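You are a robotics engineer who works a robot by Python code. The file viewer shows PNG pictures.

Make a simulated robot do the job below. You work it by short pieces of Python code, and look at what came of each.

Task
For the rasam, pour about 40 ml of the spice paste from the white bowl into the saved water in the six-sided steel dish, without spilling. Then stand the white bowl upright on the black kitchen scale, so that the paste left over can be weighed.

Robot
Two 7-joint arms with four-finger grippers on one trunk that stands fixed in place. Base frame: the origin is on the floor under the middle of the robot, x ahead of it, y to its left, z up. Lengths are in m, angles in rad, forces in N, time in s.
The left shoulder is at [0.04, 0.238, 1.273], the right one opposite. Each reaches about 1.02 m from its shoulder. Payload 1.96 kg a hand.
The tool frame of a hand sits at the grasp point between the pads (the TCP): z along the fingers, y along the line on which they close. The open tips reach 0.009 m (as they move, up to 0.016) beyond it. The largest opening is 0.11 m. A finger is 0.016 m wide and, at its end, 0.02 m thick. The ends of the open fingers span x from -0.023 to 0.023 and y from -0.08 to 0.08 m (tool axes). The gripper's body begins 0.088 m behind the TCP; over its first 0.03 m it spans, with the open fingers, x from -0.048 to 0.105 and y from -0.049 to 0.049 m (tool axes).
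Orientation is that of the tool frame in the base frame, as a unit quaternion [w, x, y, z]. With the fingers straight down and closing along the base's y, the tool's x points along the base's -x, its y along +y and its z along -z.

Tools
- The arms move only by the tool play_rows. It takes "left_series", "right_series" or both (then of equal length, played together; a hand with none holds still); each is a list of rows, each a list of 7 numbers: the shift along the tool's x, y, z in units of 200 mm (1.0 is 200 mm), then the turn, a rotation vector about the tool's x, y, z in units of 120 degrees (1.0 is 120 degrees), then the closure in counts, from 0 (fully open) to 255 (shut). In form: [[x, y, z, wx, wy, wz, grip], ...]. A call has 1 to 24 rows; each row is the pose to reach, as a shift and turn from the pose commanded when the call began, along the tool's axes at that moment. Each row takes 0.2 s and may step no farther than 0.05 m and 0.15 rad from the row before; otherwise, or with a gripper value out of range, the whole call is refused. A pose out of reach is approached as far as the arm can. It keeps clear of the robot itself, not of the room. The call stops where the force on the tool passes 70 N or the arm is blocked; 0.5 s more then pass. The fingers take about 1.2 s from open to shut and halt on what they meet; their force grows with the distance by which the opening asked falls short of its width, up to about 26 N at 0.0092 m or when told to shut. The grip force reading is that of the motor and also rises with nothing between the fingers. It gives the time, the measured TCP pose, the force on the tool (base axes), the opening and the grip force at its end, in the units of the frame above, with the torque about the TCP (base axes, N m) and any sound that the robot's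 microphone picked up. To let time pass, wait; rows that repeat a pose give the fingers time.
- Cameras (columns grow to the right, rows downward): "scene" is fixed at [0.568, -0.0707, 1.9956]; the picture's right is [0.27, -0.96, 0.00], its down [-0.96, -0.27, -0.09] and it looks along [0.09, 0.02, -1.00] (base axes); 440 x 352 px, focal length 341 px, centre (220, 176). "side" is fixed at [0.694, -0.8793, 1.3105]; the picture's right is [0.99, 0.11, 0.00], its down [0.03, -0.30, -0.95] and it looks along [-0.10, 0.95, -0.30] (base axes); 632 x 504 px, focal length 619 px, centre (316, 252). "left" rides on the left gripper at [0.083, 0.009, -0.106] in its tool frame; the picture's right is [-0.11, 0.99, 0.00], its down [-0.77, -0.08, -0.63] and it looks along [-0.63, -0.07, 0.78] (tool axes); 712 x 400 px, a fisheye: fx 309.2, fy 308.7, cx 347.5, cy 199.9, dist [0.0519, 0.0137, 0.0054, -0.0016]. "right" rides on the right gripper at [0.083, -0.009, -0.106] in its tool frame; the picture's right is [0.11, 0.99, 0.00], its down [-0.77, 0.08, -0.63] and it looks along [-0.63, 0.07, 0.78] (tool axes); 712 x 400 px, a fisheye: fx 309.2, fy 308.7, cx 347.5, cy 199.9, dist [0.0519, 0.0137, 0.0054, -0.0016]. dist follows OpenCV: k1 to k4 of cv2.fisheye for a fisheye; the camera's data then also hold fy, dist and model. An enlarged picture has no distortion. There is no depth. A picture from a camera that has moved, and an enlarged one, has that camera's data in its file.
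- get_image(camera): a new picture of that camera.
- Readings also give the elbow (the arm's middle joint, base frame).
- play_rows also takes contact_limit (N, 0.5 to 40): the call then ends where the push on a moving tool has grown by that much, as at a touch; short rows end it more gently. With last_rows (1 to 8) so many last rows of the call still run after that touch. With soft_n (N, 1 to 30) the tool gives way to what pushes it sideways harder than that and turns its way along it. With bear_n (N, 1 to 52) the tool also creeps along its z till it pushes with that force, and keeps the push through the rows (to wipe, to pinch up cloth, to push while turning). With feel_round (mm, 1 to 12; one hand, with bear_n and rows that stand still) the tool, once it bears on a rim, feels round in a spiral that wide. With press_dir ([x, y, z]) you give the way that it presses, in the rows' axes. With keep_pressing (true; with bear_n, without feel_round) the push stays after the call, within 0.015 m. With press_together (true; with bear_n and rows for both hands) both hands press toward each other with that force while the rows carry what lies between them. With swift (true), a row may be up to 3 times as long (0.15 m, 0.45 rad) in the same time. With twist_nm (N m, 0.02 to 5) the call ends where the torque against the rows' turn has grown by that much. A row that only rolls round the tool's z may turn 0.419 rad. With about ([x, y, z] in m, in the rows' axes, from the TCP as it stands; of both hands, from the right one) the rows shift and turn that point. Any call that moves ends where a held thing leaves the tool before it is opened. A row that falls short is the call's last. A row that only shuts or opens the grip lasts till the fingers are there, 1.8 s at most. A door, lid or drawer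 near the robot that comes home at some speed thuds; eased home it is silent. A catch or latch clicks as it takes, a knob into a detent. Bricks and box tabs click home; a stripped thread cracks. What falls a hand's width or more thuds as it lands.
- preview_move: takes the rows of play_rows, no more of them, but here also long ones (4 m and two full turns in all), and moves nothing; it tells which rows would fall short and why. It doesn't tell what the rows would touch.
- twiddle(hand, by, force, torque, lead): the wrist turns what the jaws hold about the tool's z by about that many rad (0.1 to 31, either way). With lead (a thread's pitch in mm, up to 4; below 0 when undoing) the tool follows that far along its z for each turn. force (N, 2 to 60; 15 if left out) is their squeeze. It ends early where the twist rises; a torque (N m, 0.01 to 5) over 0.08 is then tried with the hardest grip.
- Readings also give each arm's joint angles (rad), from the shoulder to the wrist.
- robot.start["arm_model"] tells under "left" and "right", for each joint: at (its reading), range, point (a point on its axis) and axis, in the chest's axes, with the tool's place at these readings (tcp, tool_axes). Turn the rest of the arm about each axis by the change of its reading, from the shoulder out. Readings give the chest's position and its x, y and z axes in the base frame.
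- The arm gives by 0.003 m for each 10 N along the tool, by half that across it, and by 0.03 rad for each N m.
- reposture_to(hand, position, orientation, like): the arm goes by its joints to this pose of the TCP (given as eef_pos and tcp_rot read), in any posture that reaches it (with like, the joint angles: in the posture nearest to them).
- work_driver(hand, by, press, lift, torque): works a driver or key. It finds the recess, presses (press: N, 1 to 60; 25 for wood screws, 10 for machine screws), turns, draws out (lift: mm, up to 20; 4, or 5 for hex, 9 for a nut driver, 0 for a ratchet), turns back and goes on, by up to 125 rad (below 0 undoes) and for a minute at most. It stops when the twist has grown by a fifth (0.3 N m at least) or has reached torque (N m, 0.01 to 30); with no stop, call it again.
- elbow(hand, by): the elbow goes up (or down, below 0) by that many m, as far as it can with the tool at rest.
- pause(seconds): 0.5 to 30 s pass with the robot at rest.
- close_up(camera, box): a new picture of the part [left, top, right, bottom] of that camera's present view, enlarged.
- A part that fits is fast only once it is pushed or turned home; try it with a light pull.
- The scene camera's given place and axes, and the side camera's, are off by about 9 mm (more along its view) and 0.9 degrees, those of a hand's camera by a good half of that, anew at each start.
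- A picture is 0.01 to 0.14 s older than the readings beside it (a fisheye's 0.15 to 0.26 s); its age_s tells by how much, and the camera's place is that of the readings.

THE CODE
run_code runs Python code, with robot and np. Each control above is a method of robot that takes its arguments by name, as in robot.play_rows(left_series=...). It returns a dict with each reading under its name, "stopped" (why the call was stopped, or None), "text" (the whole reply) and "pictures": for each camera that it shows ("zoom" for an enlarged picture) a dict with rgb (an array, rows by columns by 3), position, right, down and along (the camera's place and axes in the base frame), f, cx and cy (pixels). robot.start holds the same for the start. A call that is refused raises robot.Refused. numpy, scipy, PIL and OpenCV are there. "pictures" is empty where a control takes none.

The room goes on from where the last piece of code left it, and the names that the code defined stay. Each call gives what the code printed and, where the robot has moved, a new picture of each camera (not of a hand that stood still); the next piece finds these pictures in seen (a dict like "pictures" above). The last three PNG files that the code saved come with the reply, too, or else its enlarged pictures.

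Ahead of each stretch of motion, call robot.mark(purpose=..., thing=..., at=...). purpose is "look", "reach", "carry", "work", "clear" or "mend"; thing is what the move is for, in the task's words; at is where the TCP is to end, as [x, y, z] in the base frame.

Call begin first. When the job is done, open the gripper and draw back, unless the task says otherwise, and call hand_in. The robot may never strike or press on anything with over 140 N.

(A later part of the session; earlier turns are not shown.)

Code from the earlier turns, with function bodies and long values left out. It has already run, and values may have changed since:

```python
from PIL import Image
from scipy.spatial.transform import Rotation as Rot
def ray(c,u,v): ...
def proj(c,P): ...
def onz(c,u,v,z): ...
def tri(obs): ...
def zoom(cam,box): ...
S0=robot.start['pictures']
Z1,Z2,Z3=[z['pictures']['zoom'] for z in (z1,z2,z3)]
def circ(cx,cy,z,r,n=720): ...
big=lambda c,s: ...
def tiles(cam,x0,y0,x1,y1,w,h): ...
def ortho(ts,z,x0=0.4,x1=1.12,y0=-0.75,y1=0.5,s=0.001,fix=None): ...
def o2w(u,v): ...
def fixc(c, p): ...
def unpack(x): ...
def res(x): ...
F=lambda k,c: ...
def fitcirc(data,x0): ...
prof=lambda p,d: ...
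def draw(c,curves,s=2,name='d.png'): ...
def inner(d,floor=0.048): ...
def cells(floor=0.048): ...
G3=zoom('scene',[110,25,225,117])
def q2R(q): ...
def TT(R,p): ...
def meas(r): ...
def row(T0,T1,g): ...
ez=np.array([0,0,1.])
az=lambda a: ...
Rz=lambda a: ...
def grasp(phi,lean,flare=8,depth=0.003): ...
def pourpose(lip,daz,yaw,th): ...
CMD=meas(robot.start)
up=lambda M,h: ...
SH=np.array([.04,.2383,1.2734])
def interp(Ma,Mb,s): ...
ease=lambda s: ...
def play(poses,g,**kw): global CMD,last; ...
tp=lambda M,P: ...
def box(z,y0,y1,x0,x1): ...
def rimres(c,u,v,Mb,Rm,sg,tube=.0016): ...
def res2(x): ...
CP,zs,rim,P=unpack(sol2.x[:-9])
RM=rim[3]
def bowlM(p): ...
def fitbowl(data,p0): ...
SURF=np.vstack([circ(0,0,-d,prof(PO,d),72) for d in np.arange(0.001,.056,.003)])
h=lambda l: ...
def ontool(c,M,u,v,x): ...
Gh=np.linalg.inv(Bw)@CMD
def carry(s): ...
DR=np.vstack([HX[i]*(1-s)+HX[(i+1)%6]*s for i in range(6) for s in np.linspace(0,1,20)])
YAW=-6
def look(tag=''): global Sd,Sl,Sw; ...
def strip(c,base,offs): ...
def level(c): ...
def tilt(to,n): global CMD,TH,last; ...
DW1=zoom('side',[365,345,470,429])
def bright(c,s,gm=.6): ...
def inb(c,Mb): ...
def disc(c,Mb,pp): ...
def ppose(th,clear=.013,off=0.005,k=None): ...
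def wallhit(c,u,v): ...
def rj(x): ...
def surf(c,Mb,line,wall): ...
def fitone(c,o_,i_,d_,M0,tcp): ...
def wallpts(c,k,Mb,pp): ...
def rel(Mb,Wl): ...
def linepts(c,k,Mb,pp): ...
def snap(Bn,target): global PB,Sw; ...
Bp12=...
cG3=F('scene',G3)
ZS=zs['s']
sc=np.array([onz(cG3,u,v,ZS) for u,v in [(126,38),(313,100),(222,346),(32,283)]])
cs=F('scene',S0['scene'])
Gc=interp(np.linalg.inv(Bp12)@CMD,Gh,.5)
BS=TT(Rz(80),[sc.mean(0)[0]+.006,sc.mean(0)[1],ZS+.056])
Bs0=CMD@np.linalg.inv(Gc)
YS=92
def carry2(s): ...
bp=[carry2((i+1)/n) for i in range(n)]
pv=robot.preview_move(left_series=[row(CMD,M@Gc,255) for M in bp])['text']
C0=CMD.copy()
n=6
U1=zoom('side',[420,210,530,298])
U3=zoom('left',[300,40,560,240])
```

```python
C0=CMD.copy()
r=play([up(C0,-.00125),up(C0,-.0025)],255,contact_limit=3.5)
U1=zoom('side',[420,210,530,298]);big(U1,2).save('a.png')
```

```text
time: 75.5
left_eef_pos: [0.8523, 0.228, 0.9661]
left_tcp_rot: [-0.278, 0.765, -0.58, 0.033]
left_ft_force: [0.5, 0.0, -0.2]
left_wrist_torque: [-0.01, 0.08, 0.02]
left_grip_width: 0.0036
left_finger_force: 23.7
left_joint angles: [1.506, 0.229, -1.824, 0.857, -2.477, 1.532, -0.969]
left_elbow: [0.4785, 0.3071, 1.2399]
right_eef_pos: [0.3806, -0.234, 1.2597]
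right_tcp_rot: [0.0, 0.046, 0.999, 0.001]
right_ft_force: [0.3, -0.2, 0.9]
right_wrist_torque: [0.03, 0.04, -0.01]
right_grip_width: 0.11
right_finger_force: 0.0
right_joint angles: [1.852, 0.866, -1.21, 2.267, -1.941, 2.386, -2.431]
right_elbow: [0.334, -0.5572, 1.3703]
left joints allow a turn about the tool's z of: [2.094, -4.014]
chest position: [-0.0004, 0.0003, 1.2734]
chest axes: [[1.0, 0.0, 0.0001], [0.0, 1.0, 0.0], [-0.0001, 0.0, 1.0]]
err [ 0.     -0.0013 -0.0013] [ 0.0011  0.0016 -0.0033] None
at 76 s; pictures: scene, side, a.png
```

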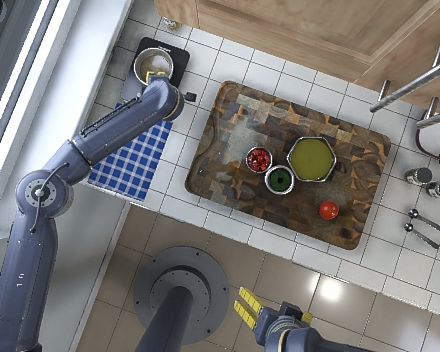

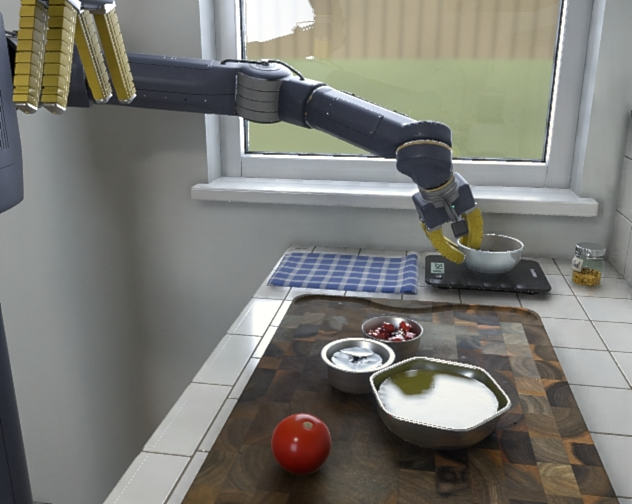

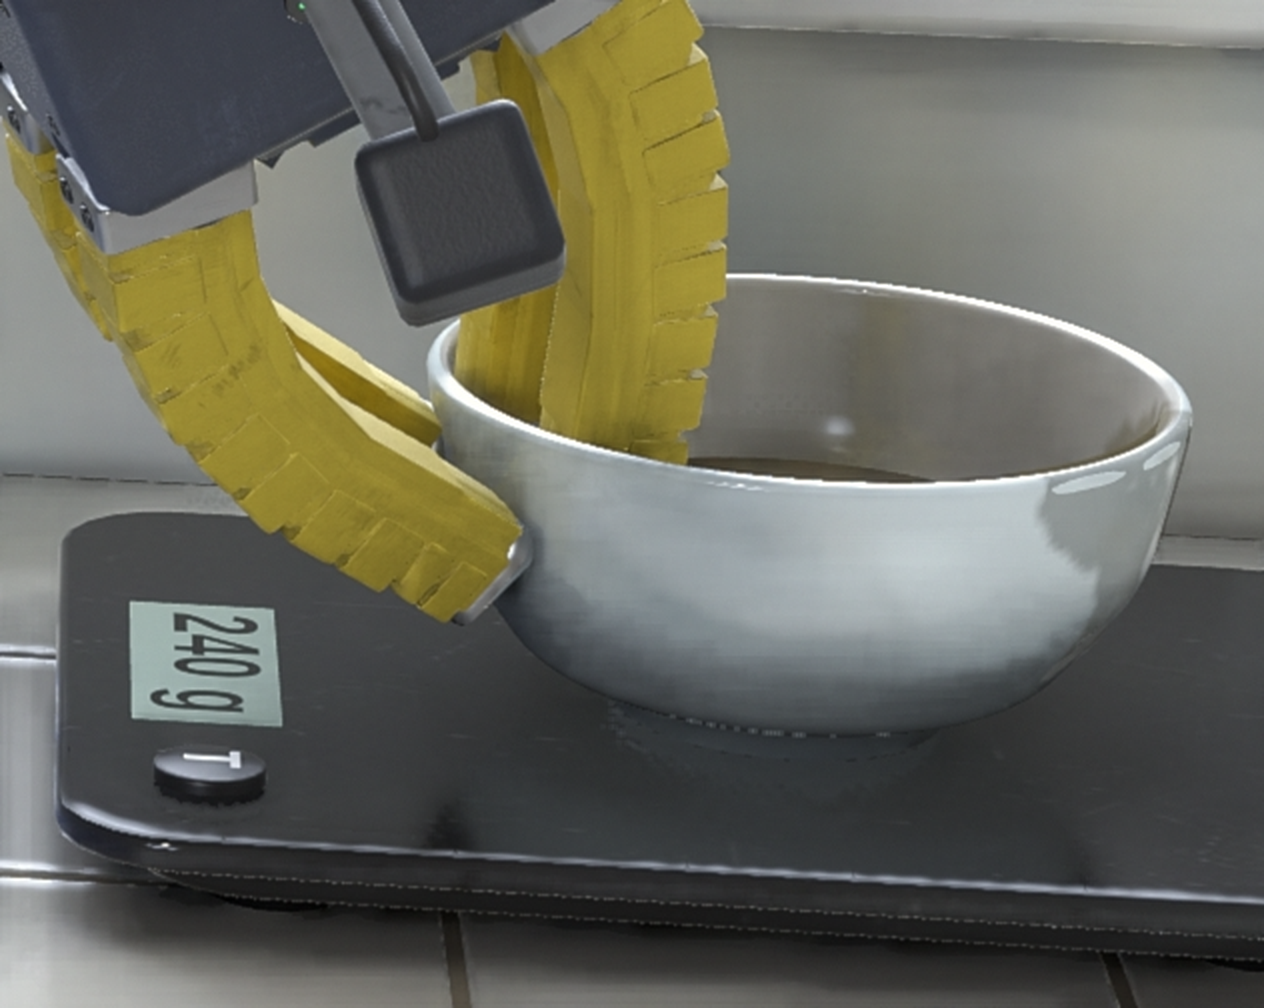

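```python
C0=CMD.copy();er=az(109+YS+3)
def back(s):
    s=ease(s);P0=np.zeros(3);P1=ez*.10+er*.010;P2=ez*.13+er*.06+np.array([0,-.10,0])
    return TT(C0[:3,:3],C0[:3,3]+2*s*(1-s)*P1+s*s*P2)
n=9;ps=[back((i+1)/n) for i in range(n)]
print([(p[:3,3]-C0[:3,3]).round(3).tolist() for p in ps])
w=ps[-1][:3,3]-.228*ps[-1][:3,2]-SH;D_=np.linalg.norm(w);a_=(.4437**2-.345**2+D_**2)/2/D_;u=w/D_;ey=SH[1]+a_*u[1]+np.sqrt(.4437**2-a_**2)*np.sqrt(1-u[1]**2);print('elbow ymax',ey,w+SH)
robot.mark(purpose='clear',thing='white bowl',at=ps[-1][:3,3].tolist())
r=play([CMD],188)
if r['left_grip_width']>.024 and ey<.36:
    r=play(ps,[188,188,188,150,110,70,30,0,0])
V1=zoom('side',[420,210,530,298]);V2=zoom('scene',[235,100,355,196]);V3=zoom('side',[365,345,470,429]);print(level(V3))
big(V1,2).save('a.png');Image.fromarray(np.hstack([np.array(big(Z1,2)),np.array(big(V2,2))])).save('b.png');Image.fromarray(np.hstack([DW1['rgb'],V3['rgb']])).save('c.png')
```

```text
[[-0.001, -0.0, 0.007], [-0.003, -0.003, 0.024], [-0.007, -0.01, 0.047], [-0.014, -0.024, 0.071], [-0.023, -0.044, 0.093], [-0.034, -0.07, 0.11], [-0.044, -0.096, 0.121], [-0.052, -0.116, 0.128], [-0.055, -0.124, 0.13]]
elbow ymax 0.2726184820825756 [0.7121165  0.01536078 1.28669061]
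time: 76.6
left_eef_pos: [0.8521, 0.229, 0.9649]
left_tcp_rot: [-0.278, 0.765, -0.58, 0.033]
left_ft_force: [0.2, 0.1, -0.4]
left_mean force: [-0.26, -0.23, 0.72]
left_wrist_torque: [0.02, -0.02, -0.02]
left_grip_width: 0.0302
left_finger_force: 4.0
left_joint angles: [1.504, 0.229, -1.824, 0.857, -2.477, 1.532, -0.967]
left_elbow: [0.475, 0.3061, 1.2386]
right_eef_pos: [0.3806, -0.234, 1.2596]
right_tcp_rot: [0.0, 0.046, 0.999, 0.001]
right_ft_force: [0.5, 1.3, -0.1]
right_mean force: [0.19, 0.01, 0.09]
right_wrist_torque: [-0.04, 0.01, 0.0]
right_grip_width: 0.11
right_finger_force: 0.1
right_joint angles: [1.852, 0.866, -1.21, 2.267, -1.941, 2.386, -2.431]
right_elbow: [0.334, -0.5572, 1.3703]
left joints allow a turn about the tool's z of: [2.094, -4.014]
chest position: [-0.0003, 0.0003, 1.2734]
chest axes: [[1.0, 0.0, 0.0], [0.0, 1.0, 0.0], [0.0, 0.0, 1.0]]
err [-0.0006 -0.0007  0.    ] [ 0.0011  0.0016 -0.0033] None
time: 78.9
left_eef_pos: [0.7985, 0.1042, 1.0955]
left_tcp_rot: [-0.278, 0.763, -0.582, 0.031]
left_ft_force: [-0.4, 0.2, -0.6]
left_wrist_torque: [0.0, 0.03, -0.01]
left_grip_width: 0.1099
left_finger_force: 0.0
left_joint angles: [1.737, 0.127, -1.876, 1.082, -2.421, 1.817, -0.901]
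left_elbow: [0.4784, 0.2629, 1.3344]
right_eef_pos: [0.3806, -0.234, 1.2597]
right_tcp_rot: [0.0, 0.046, 0.999, 0.001]
right_ft_force: [0.2, -0.4, -0.8]
right_wrist_torque: [0.01, -0.02, 0.03]
right_grip_width: 0.11
right_finger_force: 0.0
right_joint angles: [1.852, 0.866, -1.21, 2.267, -1.941, 2.386, -2.431]
right_elbow: [0.334, -0.5572, 1.3703]
left joints allow a turn about the tool's z of: [2.269, -4.014]
chest position: [-0.0003, 0.0002, 1.2734]
chest axes: [[1.0, 0.0, 0.0], [0.0, 1.0, 0.0001], [0.0, -0.0001, 1.0]]
err [-0.     -0.002  -0.0002] [-0.0003 -0.0002  0.0032] None
([np.float64(8.75), np.float64(15.5), np.float64(11.25), np.float64(11.0), np.float64(12.0)], 27.5)
at 79 s; pictures: scene, left, side, a.png, b.png, c.png
```

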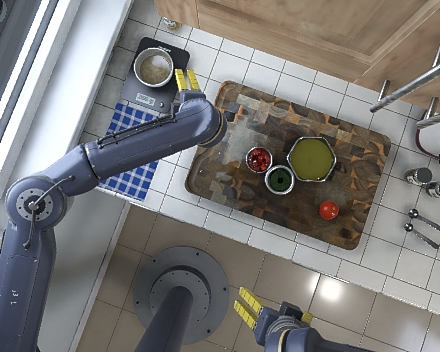

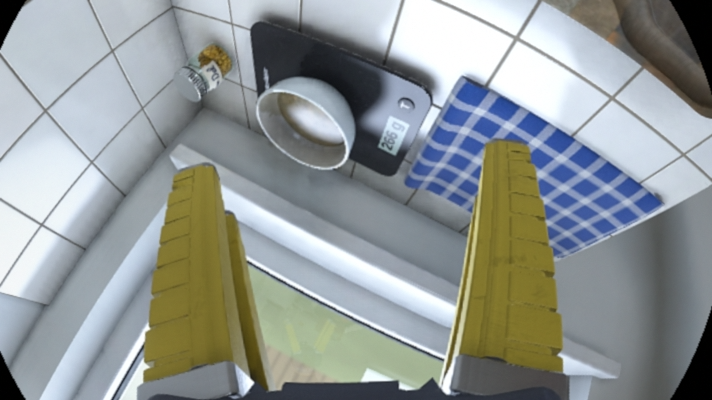

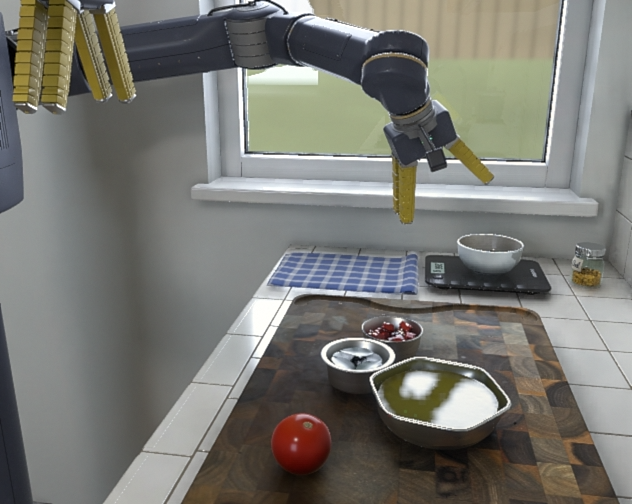

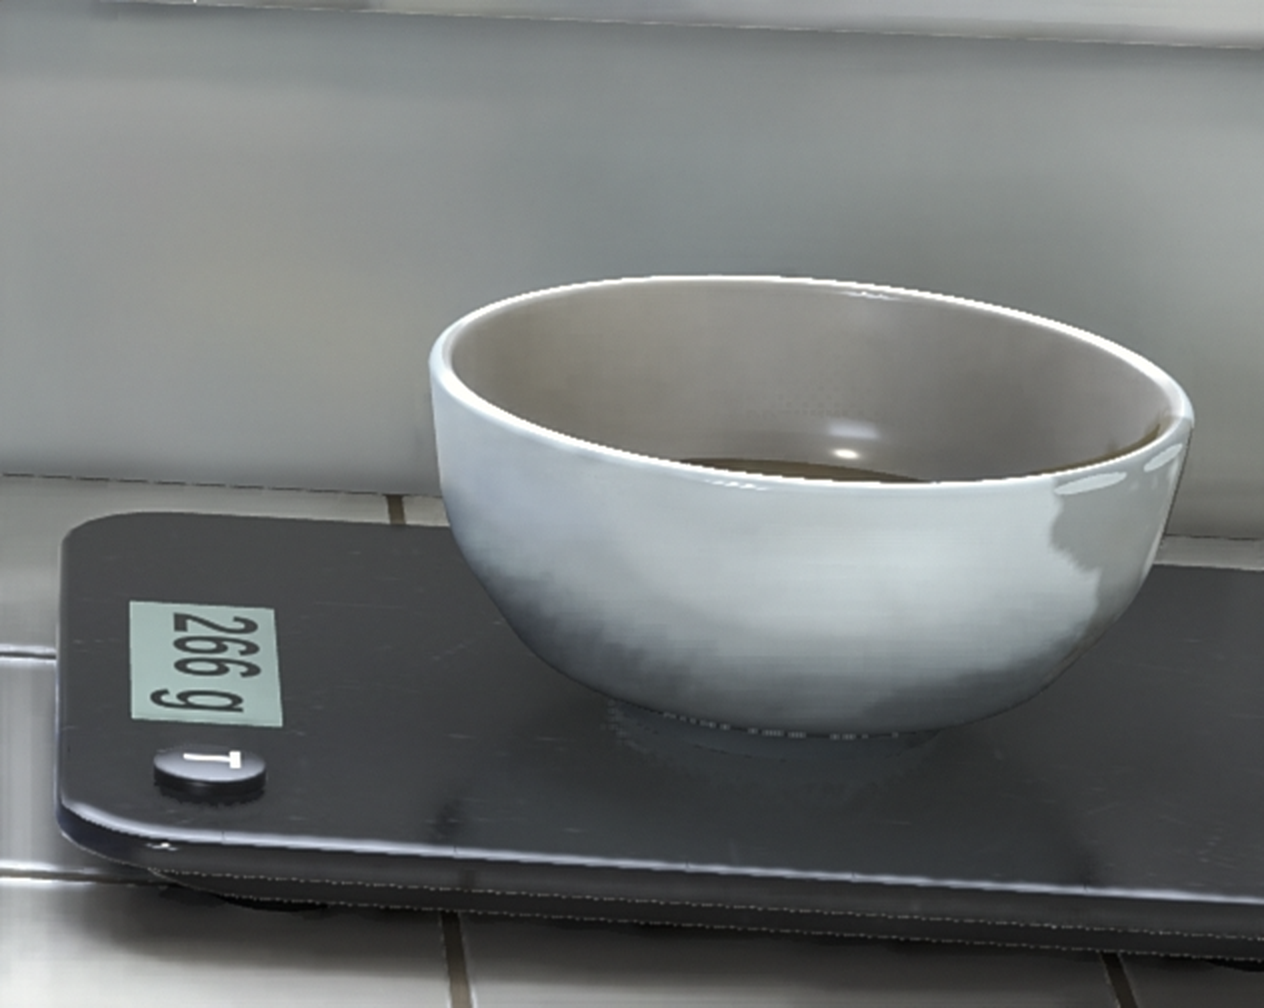

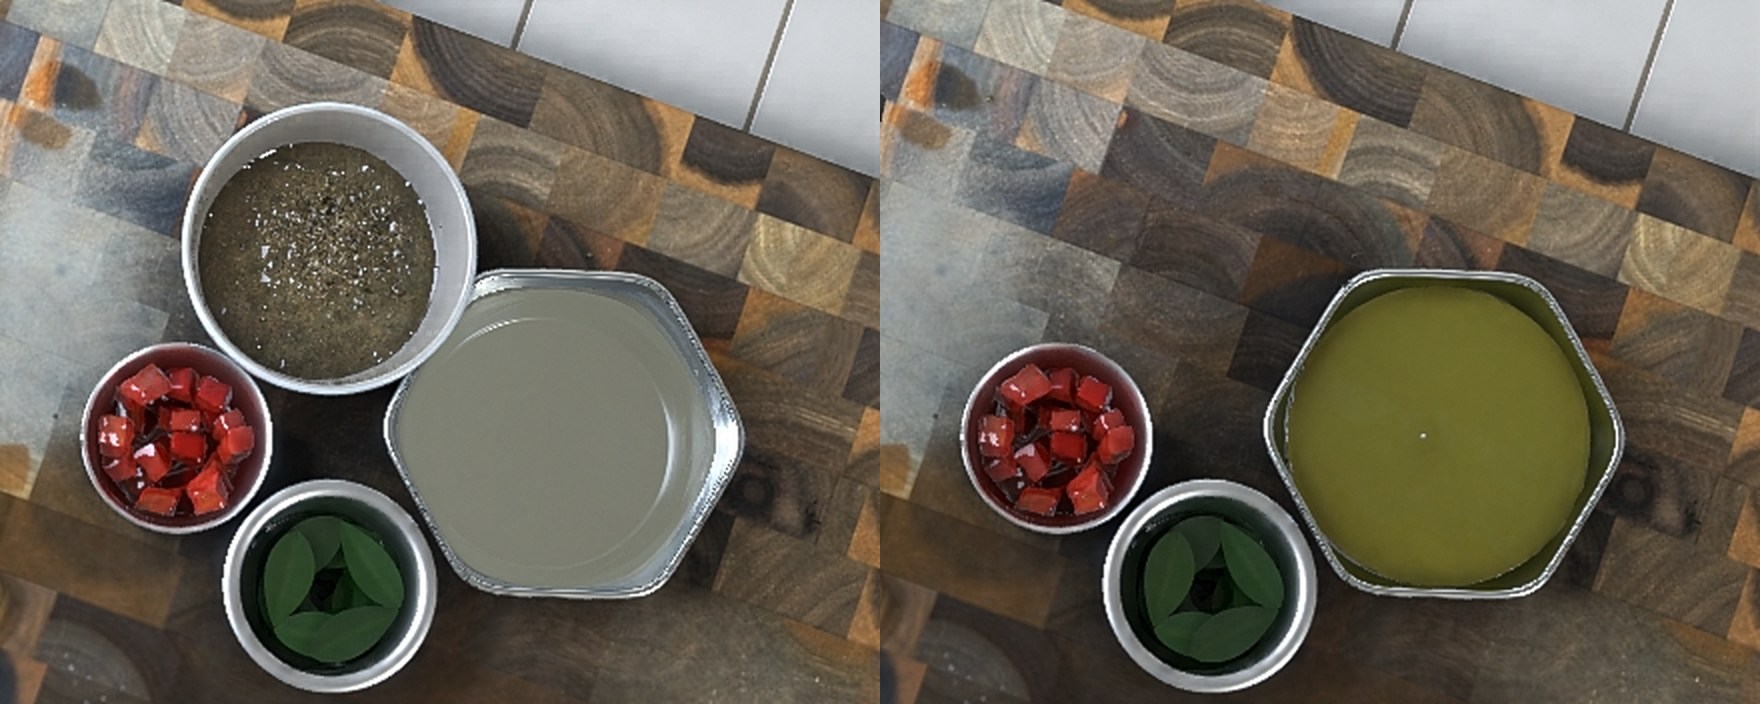

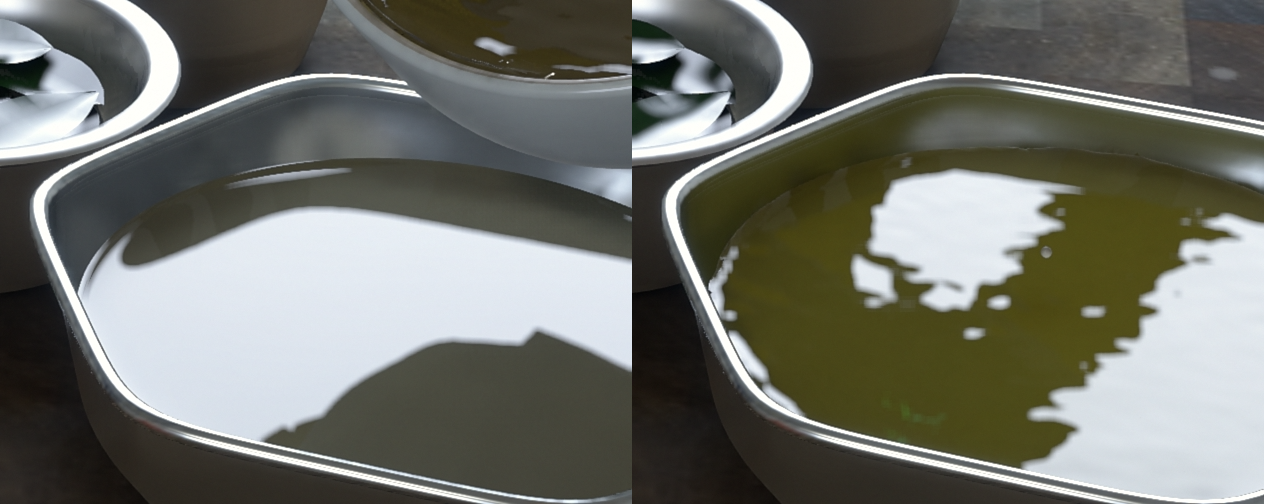

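```python
V4=zoom('side',[400,290,545,385]);big(V4,2).save('a.png')
V5=zoom('side',[200,290,620,504]);big(V5,2).save('b.png')
```

```text
at 82 s; pictures: a.png, b.png
```

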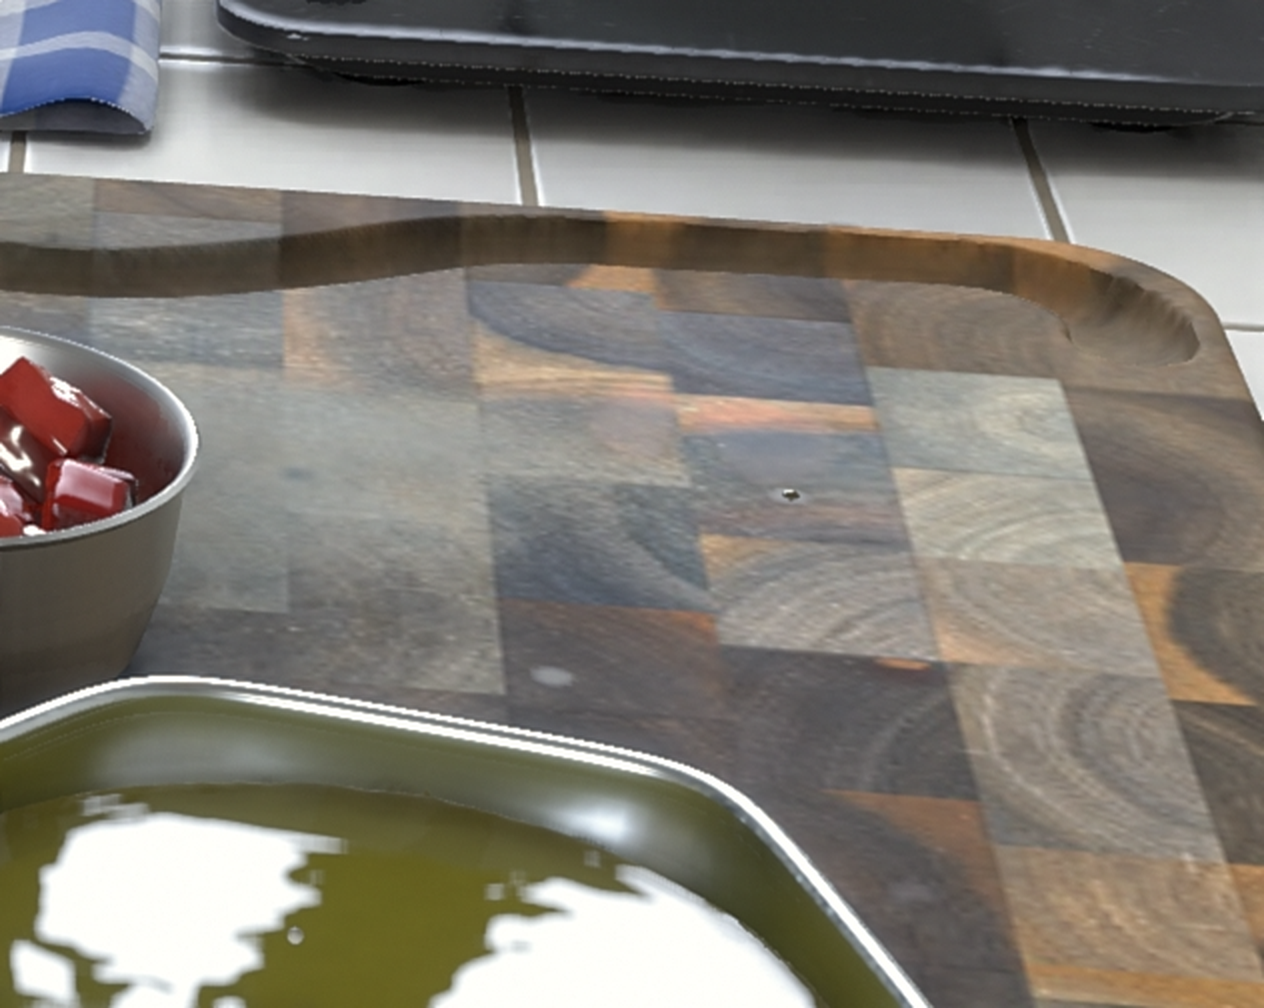

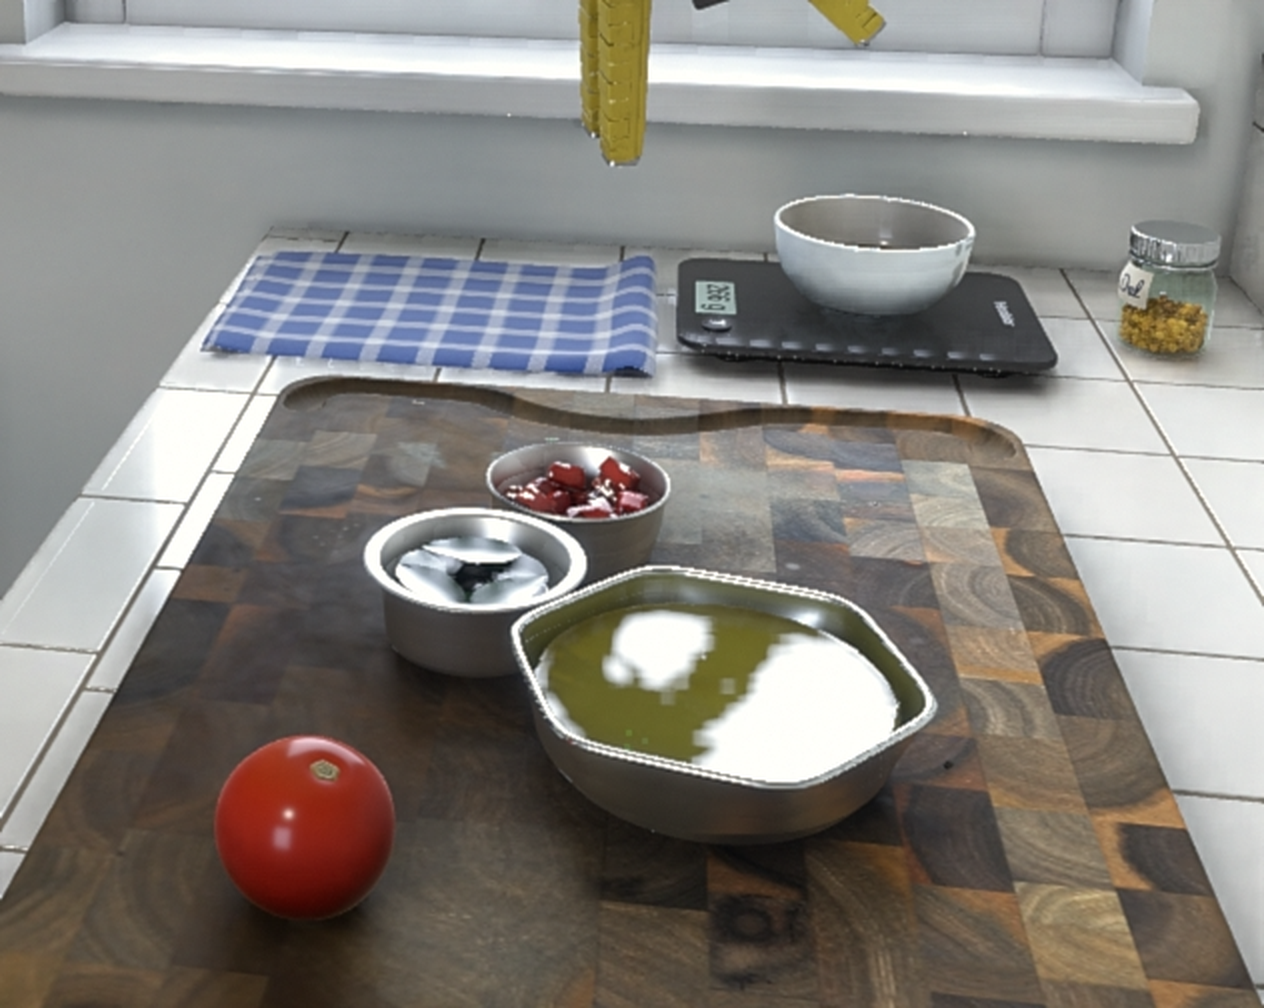

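Request:
hand_in()

```text
Handed in.
```

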